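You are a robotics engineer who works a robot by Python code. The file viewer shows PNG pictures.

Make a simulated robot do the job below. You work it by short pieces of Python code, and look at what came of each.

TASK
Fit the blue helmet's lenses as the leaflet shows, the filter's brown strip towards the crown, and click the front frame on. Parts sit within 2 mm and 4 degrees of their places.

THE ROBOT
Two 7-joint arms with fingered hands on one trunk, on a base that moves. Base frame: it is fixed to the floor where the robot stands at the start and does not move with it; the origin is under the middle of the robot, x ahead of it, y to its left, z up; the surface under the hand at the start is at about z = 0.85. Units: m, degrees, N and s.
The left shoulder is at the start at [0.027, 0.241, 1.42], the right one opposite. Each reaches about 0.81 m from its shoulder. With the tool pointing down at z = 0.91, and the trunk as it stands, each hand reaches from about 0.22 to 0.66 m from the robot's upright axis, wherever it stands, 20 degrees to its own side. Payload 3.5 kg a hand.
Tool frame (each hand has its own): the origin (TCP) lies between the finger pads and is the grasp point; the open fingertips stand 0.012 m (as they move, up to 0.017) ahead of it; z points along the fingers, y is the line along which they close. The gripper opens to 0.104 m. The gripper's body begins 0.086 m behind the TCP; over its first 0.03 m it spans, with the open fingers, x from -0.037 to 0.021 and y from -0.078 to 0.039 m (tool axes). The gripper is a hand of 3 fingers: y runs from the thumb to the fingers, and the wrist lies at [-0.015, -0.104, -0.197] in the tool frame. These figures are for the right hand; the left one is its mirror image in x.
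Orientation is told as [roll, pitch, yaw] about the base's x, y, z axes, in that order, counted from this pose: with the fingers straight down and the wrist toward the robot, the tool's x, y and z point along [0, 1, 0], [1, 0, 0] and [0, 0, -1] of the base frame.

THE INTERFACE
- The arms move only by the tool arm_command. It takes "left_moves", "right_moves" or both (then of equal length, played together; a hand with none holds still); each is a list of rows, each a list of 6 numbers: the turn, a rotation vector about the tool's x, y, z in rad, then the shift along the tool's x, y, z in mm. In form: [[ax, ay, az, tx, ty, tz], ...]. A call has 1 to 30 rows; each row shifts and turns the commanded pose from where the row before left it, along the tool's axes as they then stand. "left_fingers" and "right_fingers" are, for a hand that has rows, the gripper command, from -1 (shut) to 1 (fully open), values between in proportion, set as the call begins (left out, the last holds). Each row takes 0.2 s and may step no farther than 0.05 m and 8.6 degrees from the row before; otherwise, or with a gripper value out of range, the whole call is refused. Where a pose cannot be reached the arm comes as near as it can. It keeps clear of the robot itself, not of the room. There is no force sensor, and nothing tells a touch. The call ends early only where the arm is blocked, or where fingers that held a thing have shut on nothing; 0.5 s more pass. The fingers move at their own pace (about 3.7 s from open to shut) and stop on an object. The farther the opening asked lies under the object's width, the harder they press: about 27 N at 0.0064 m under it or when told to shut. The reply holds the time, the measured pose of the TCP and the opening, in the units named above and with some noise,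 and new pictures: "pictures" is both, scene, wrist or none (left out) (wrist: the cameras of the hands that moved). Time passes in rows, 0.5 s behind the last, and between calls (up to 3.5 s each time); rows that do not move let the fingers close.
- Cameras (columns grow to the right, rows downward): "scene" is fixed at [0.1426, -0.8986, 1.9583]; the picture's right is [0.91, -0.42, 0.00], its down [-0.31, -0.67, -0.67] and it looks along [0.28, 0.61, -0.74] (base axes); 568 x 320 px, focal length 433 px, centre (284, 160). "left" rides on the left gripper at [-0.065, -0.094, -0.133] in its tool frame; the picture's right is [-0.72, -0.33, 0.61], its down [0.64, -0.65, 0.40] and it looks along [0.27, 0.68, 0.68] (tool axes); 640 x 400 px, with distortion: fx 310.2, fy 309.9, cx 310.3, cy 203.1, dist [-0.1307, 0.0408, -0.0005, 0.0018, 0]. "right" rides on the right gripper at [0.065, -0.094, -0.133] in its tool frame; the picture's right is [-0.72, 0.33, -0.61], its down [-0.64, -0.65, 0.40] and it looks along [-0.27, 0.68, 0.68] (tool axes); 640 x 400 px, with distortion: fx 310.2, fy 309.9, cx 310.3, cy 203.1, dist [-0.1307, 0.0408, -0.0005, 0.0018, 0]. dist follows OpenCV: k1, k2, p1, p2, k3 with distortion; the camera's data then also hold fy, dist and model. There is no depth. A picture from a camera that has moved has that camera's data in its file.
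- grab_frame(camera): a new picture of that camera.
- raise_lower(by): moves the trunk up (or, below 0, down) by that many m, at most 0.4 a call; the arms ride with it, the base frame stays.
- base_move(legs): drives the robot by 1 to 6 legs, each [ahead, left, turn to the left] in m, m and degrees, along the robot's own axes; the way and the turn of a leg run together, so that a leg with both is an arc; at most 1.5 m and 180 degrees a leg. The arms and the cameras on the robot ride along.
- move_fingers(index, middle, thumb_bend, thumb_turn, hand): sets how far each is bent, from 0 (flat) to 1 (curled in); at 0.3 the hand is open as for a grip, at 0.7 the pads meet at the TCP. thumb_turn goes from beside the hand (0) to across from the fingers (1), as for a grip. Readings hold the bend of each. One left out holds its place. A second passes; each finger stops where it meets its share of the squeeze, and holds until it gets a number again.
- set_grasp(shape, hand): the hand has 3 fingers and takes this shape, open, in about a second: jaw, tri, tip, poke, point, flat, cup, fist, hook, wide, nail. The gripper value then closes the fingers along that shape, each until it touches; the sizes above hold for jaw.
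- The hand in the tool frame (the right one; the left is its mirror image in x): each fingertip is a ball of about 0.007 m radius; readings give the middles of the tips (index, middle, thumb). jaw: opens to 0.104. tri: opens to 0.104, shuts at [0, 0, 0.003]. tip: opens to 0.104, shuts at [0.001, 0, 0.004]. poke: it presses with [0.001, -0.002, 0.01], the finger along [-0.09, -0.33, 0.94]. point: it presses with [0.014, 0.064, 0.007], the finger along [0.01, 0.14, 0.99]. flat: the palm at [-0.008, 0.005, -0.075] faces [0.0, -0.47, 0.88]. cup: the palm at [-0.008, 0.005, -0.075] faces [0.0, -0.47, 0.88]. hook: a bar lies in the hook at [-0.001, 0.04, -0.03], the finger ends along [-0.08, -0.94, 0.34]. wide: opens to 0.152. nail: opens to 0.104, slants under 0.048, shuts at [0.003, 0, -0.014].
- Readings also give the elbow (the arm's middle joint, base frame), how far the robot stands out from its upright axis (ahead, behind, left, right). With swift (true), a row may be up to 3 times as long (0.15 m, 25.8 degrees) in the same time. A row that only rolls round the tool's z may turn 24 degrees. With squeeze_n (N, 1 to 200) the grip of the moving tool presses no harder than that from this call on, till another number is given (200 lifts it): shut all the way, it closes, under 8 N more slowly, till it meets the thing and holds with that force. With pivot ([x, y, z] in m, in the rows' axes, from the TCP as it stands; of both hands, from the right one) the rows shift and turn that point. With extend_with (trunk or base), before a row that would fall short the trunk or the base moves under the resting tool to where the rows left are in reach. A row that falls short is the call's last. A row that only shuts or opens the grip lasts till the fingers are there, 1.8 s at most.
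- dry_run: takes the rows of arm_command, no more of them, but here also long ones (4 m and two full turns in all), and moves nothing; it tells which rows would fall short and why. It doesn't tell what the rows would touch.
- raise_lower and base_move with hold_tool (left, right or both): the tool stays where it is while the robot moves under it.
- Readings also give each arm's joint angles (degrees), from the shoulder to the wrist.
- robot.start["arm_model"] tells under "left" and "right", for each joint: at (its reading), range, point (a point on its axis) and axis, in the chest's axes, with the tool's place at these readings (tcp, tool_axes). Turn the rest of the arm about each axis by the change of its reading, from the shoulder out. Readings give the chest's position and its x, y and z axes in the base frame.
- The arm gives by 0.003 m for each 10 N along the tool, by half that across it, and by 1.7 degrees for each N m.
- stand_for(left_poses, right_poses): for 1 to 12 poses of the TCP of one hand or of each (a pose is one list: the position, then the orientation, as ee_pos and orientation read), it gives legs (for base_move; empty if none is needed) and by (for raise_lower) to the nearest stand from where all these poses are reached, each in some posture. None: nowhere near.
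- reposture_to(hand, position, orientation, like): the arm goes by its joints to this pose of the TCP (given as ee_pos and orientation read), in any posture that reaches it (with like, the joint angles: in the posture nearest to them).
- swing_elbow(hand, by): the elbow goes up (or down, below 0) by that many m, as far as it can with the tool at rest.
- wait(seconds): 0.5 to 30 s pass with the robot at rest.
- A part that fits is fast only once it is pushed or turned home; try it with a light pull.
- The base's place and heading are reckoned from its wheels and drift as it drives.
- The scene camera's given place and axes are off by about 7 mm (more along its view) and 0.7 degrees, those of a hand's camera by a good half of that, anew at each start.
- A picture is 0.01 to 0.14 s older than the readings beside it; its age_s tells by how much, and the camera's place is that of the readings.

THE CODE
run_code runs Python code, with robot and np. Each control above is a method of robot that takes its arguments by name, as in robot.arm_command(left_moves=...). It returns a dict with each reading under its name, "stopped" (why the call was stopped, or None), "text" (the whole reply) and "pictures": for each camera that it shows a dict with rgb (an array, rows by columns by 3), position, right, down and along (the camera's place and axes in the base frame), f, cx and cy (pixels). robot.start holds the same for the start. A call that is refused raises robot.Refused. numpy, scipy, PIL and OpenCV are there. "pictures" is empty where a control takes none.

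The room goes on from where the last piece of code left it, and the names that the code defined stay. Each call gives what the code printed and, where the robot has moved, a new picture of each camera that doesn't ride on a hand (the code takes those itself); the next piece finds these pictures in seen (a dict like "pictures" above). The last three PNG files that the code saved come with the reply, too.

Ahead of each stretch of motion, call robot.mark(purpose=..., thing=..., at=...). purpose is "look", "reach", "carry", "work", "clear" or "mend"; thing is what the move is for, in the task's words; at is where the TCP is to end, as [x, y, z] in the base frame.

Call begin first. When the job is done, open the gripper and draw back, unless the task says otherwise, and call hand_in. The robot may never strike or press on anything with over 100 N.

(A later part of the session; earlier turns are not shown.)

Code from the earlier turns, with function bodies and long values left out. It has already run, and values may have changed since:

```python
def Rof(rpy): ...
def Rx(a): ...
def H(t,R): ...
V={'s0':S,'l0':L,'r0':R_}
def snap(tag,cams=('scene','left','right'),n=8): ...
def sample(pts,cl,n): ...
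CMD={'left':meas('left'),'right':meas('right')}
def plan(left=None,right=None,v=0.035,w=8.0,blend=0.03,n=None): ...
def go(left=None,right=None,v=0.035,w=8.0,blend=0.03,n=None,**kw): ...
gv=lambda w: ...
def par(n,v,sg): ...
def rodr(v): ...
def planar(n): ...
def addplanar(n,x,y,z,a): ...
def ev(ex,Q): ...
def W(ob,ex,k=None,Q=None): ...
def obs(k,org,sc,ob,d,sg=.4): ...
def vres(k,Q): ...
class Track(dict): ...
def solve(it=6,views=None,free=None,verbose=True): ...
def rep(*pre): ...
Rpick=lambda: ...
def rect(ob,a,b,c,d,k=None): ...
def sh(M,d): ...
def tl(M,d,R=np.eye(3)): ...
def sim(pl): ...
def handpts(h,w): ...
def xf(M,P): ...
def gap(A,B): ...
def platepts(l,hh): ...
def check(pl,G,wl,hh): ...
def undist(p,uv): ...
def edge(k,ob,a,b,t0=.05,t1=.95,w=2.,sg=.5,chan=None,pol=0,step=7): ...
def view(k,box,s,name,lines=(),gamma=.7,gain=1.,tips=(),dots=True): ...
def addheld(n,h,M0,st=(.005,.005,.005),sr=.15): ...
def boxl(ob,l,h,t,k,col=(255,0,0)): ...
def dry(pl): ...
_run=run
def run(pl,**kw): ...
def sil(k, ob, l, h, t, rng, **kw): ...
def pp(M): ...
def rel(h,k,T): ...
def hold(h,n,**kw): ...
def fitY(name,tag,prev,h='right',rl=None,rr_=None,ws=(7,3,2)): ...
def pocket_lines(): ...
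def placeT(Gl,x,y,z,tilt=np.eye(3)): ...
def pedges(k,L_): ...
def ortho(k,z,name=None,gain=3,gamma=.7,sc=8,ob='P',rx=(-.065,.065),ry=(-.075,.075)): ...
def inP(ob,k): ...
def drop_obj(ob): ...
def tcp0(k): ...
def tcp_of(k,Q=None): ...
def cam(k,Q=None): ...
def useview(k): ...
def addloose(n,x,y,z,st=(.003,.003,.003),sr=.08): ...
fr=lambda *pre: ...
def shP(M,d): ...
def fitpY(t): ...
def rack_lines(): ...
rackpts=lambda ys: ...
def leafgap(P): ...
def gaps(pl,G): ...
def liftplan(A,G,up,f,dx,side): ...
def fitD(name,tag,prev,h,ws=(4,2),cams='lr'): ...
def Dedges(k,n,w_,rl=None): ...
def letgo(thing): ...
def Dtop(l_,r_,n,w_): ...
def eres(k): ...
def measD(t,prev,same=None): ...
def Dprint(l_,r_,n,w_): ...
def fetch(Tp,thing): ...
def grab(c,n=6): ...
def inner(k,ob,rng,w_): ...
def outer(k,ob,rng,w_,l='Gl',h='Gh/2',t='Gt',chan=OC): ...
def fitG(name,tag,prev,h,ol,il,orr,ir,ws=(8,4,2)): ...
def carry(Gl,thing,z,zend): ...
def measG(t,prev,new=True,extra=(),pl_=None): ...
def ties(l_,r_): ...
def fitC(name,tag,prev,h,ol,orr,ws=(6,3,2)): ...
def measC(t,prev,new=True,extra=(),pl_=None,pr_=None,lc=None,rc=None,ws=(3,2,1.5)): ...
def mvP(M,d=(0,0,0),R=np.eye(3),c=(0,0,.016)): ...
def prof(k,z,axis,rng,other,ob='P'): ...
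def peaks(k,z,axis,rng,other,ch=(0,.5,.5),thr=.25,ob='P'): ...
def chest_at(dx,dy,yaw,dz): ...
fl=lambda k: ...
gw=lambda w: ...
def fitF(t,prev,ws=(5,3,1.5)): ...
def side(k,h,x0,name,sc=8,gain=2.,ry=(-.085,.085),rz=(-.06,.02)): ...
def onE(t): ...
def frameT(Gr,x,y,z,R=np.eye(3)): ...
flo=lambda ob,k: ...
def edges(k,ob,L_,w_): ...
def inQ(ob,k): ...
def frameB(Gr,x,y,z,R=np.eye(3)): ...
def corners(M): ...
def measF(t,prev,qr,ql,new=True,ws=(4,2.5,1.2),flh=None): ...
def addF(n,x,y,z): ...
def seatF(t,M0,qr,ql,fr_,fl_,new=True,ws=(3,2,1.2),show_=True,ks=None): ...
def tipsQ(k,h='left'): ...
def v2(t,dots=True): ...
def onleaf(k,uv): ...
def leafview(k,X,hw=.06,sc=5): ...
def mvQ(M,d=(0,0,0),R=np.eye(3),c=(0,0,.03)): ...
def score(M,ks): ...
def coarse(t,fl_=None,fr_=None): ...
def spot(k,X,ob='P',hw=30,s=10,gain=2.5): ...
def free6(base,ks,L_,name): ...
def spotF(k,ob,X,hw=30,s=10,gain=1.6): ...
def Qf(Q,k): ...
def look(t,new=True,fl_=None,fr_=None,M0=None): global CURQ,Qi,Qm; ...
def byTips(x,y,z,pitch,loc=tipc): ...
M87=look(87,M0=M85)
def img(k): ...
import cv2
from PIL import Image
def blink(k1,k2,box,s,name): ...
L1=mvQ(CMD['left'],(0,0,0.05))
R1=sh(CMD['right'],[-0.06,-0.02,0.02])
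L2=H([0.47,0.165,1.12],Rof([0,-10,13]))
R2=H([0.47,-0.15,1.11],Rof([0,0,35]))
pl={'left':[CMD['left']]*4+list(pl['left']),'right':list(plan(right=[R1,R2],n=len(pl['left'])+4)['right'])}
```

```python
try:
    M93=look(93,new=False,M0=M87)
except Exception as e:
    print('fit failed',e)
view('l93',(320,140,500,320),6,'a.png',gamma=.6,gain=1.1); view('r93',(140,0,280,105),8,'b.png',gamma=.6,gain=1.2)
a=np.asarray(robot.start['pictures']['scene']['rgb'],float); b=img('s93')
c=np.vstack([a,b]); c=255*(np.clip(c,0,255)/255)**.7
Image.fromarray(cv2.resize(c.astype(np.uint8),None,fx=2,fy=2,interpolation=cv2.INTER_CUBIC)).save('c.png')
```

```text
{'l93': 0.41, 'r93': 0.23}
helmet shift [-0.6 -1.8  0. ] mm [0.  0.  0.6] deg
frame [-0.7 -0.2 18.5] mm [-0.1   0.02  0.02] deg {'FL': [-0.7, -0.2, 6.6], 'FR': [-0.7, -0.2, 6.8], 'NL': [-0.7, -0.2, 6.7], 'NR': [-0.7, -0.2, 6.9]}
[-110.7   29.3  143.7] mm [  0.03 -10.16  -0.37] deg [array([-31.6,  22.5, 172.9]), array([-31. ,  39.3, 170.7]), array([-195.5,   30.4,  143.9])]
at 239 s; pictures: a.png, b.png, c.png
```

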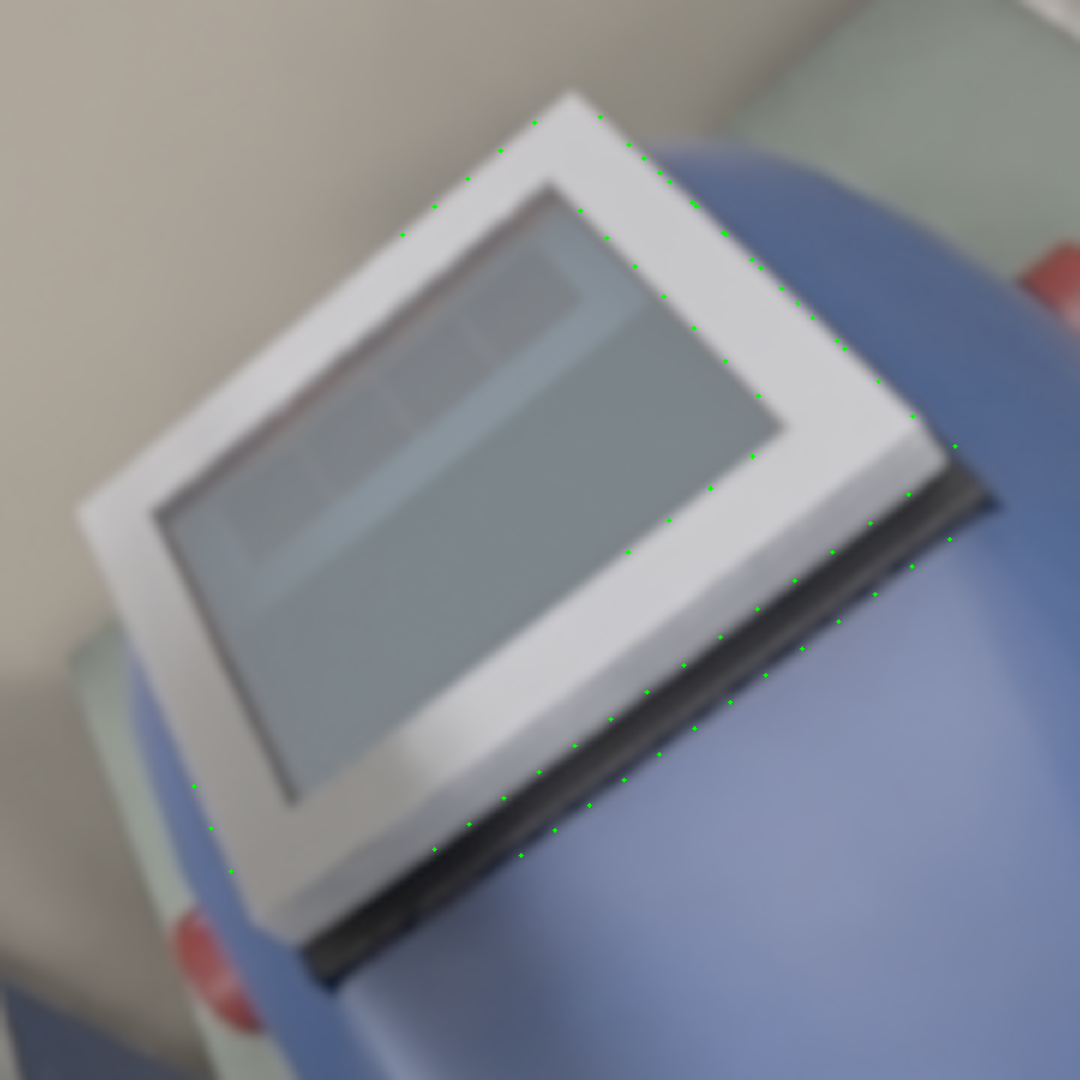

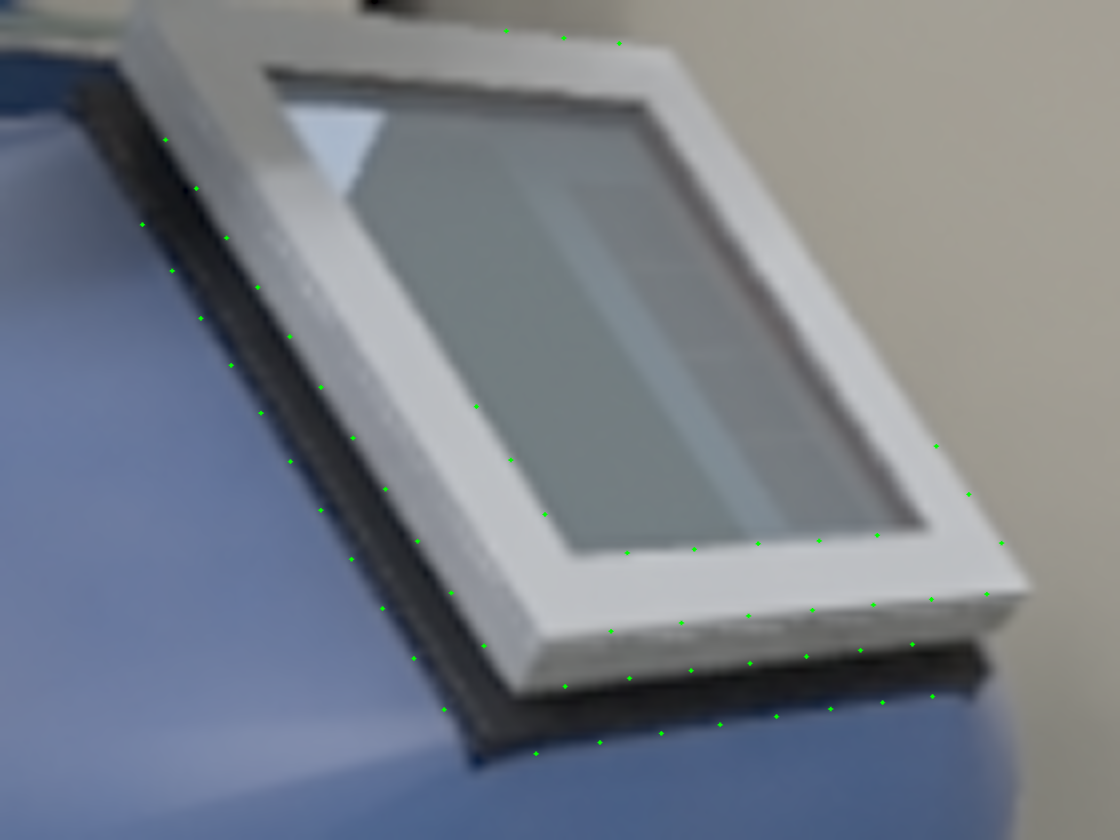

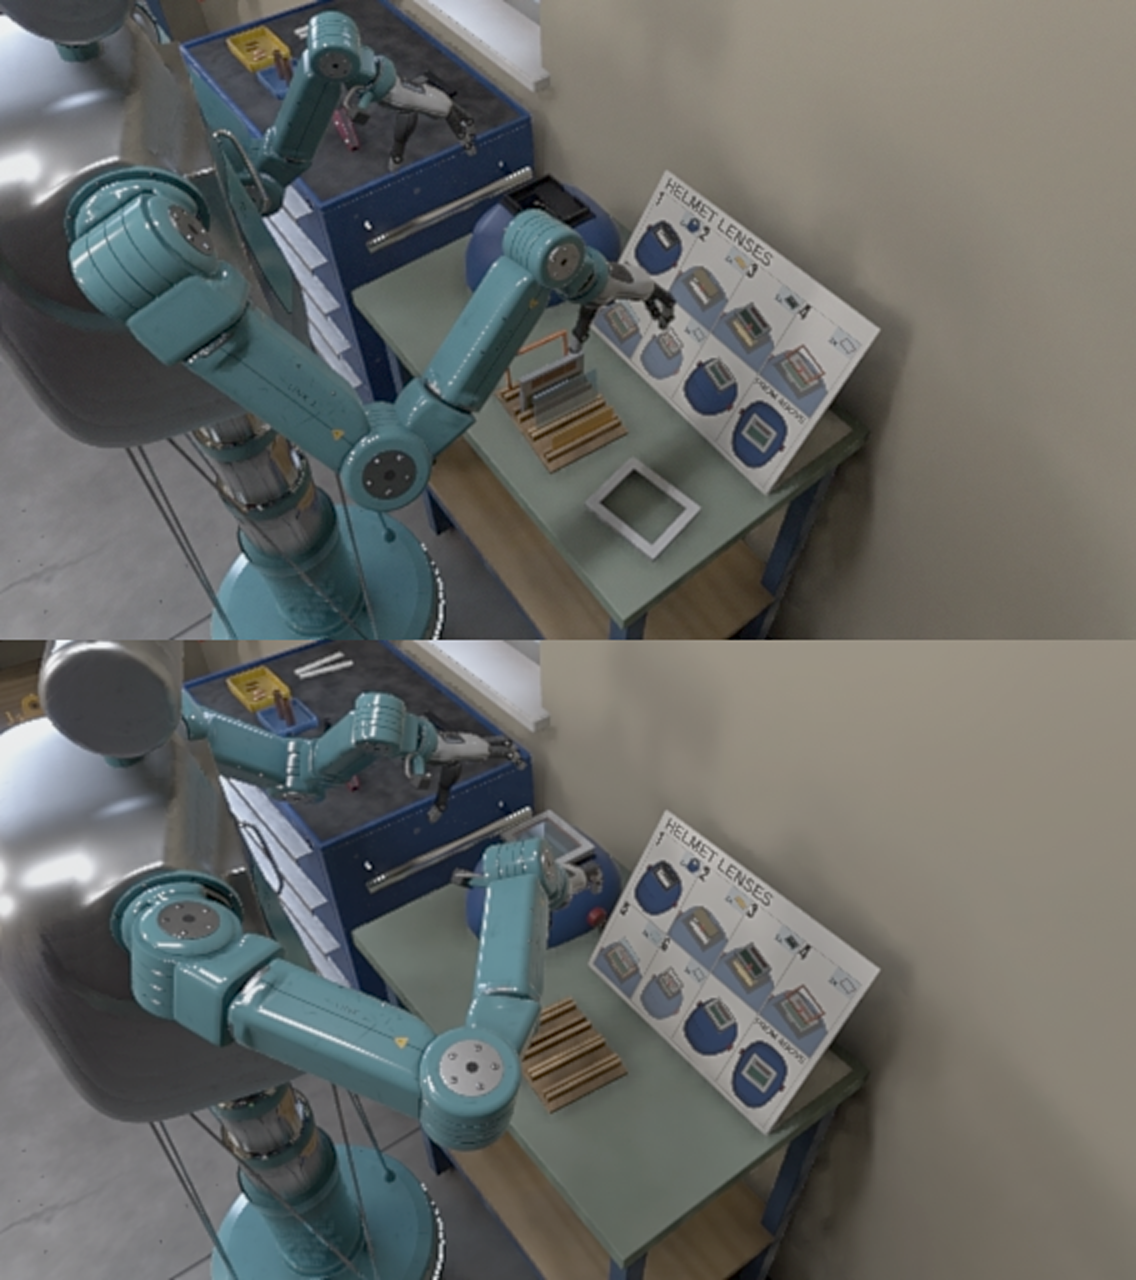

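Request:
hand_in()

```text
Handed in.
```

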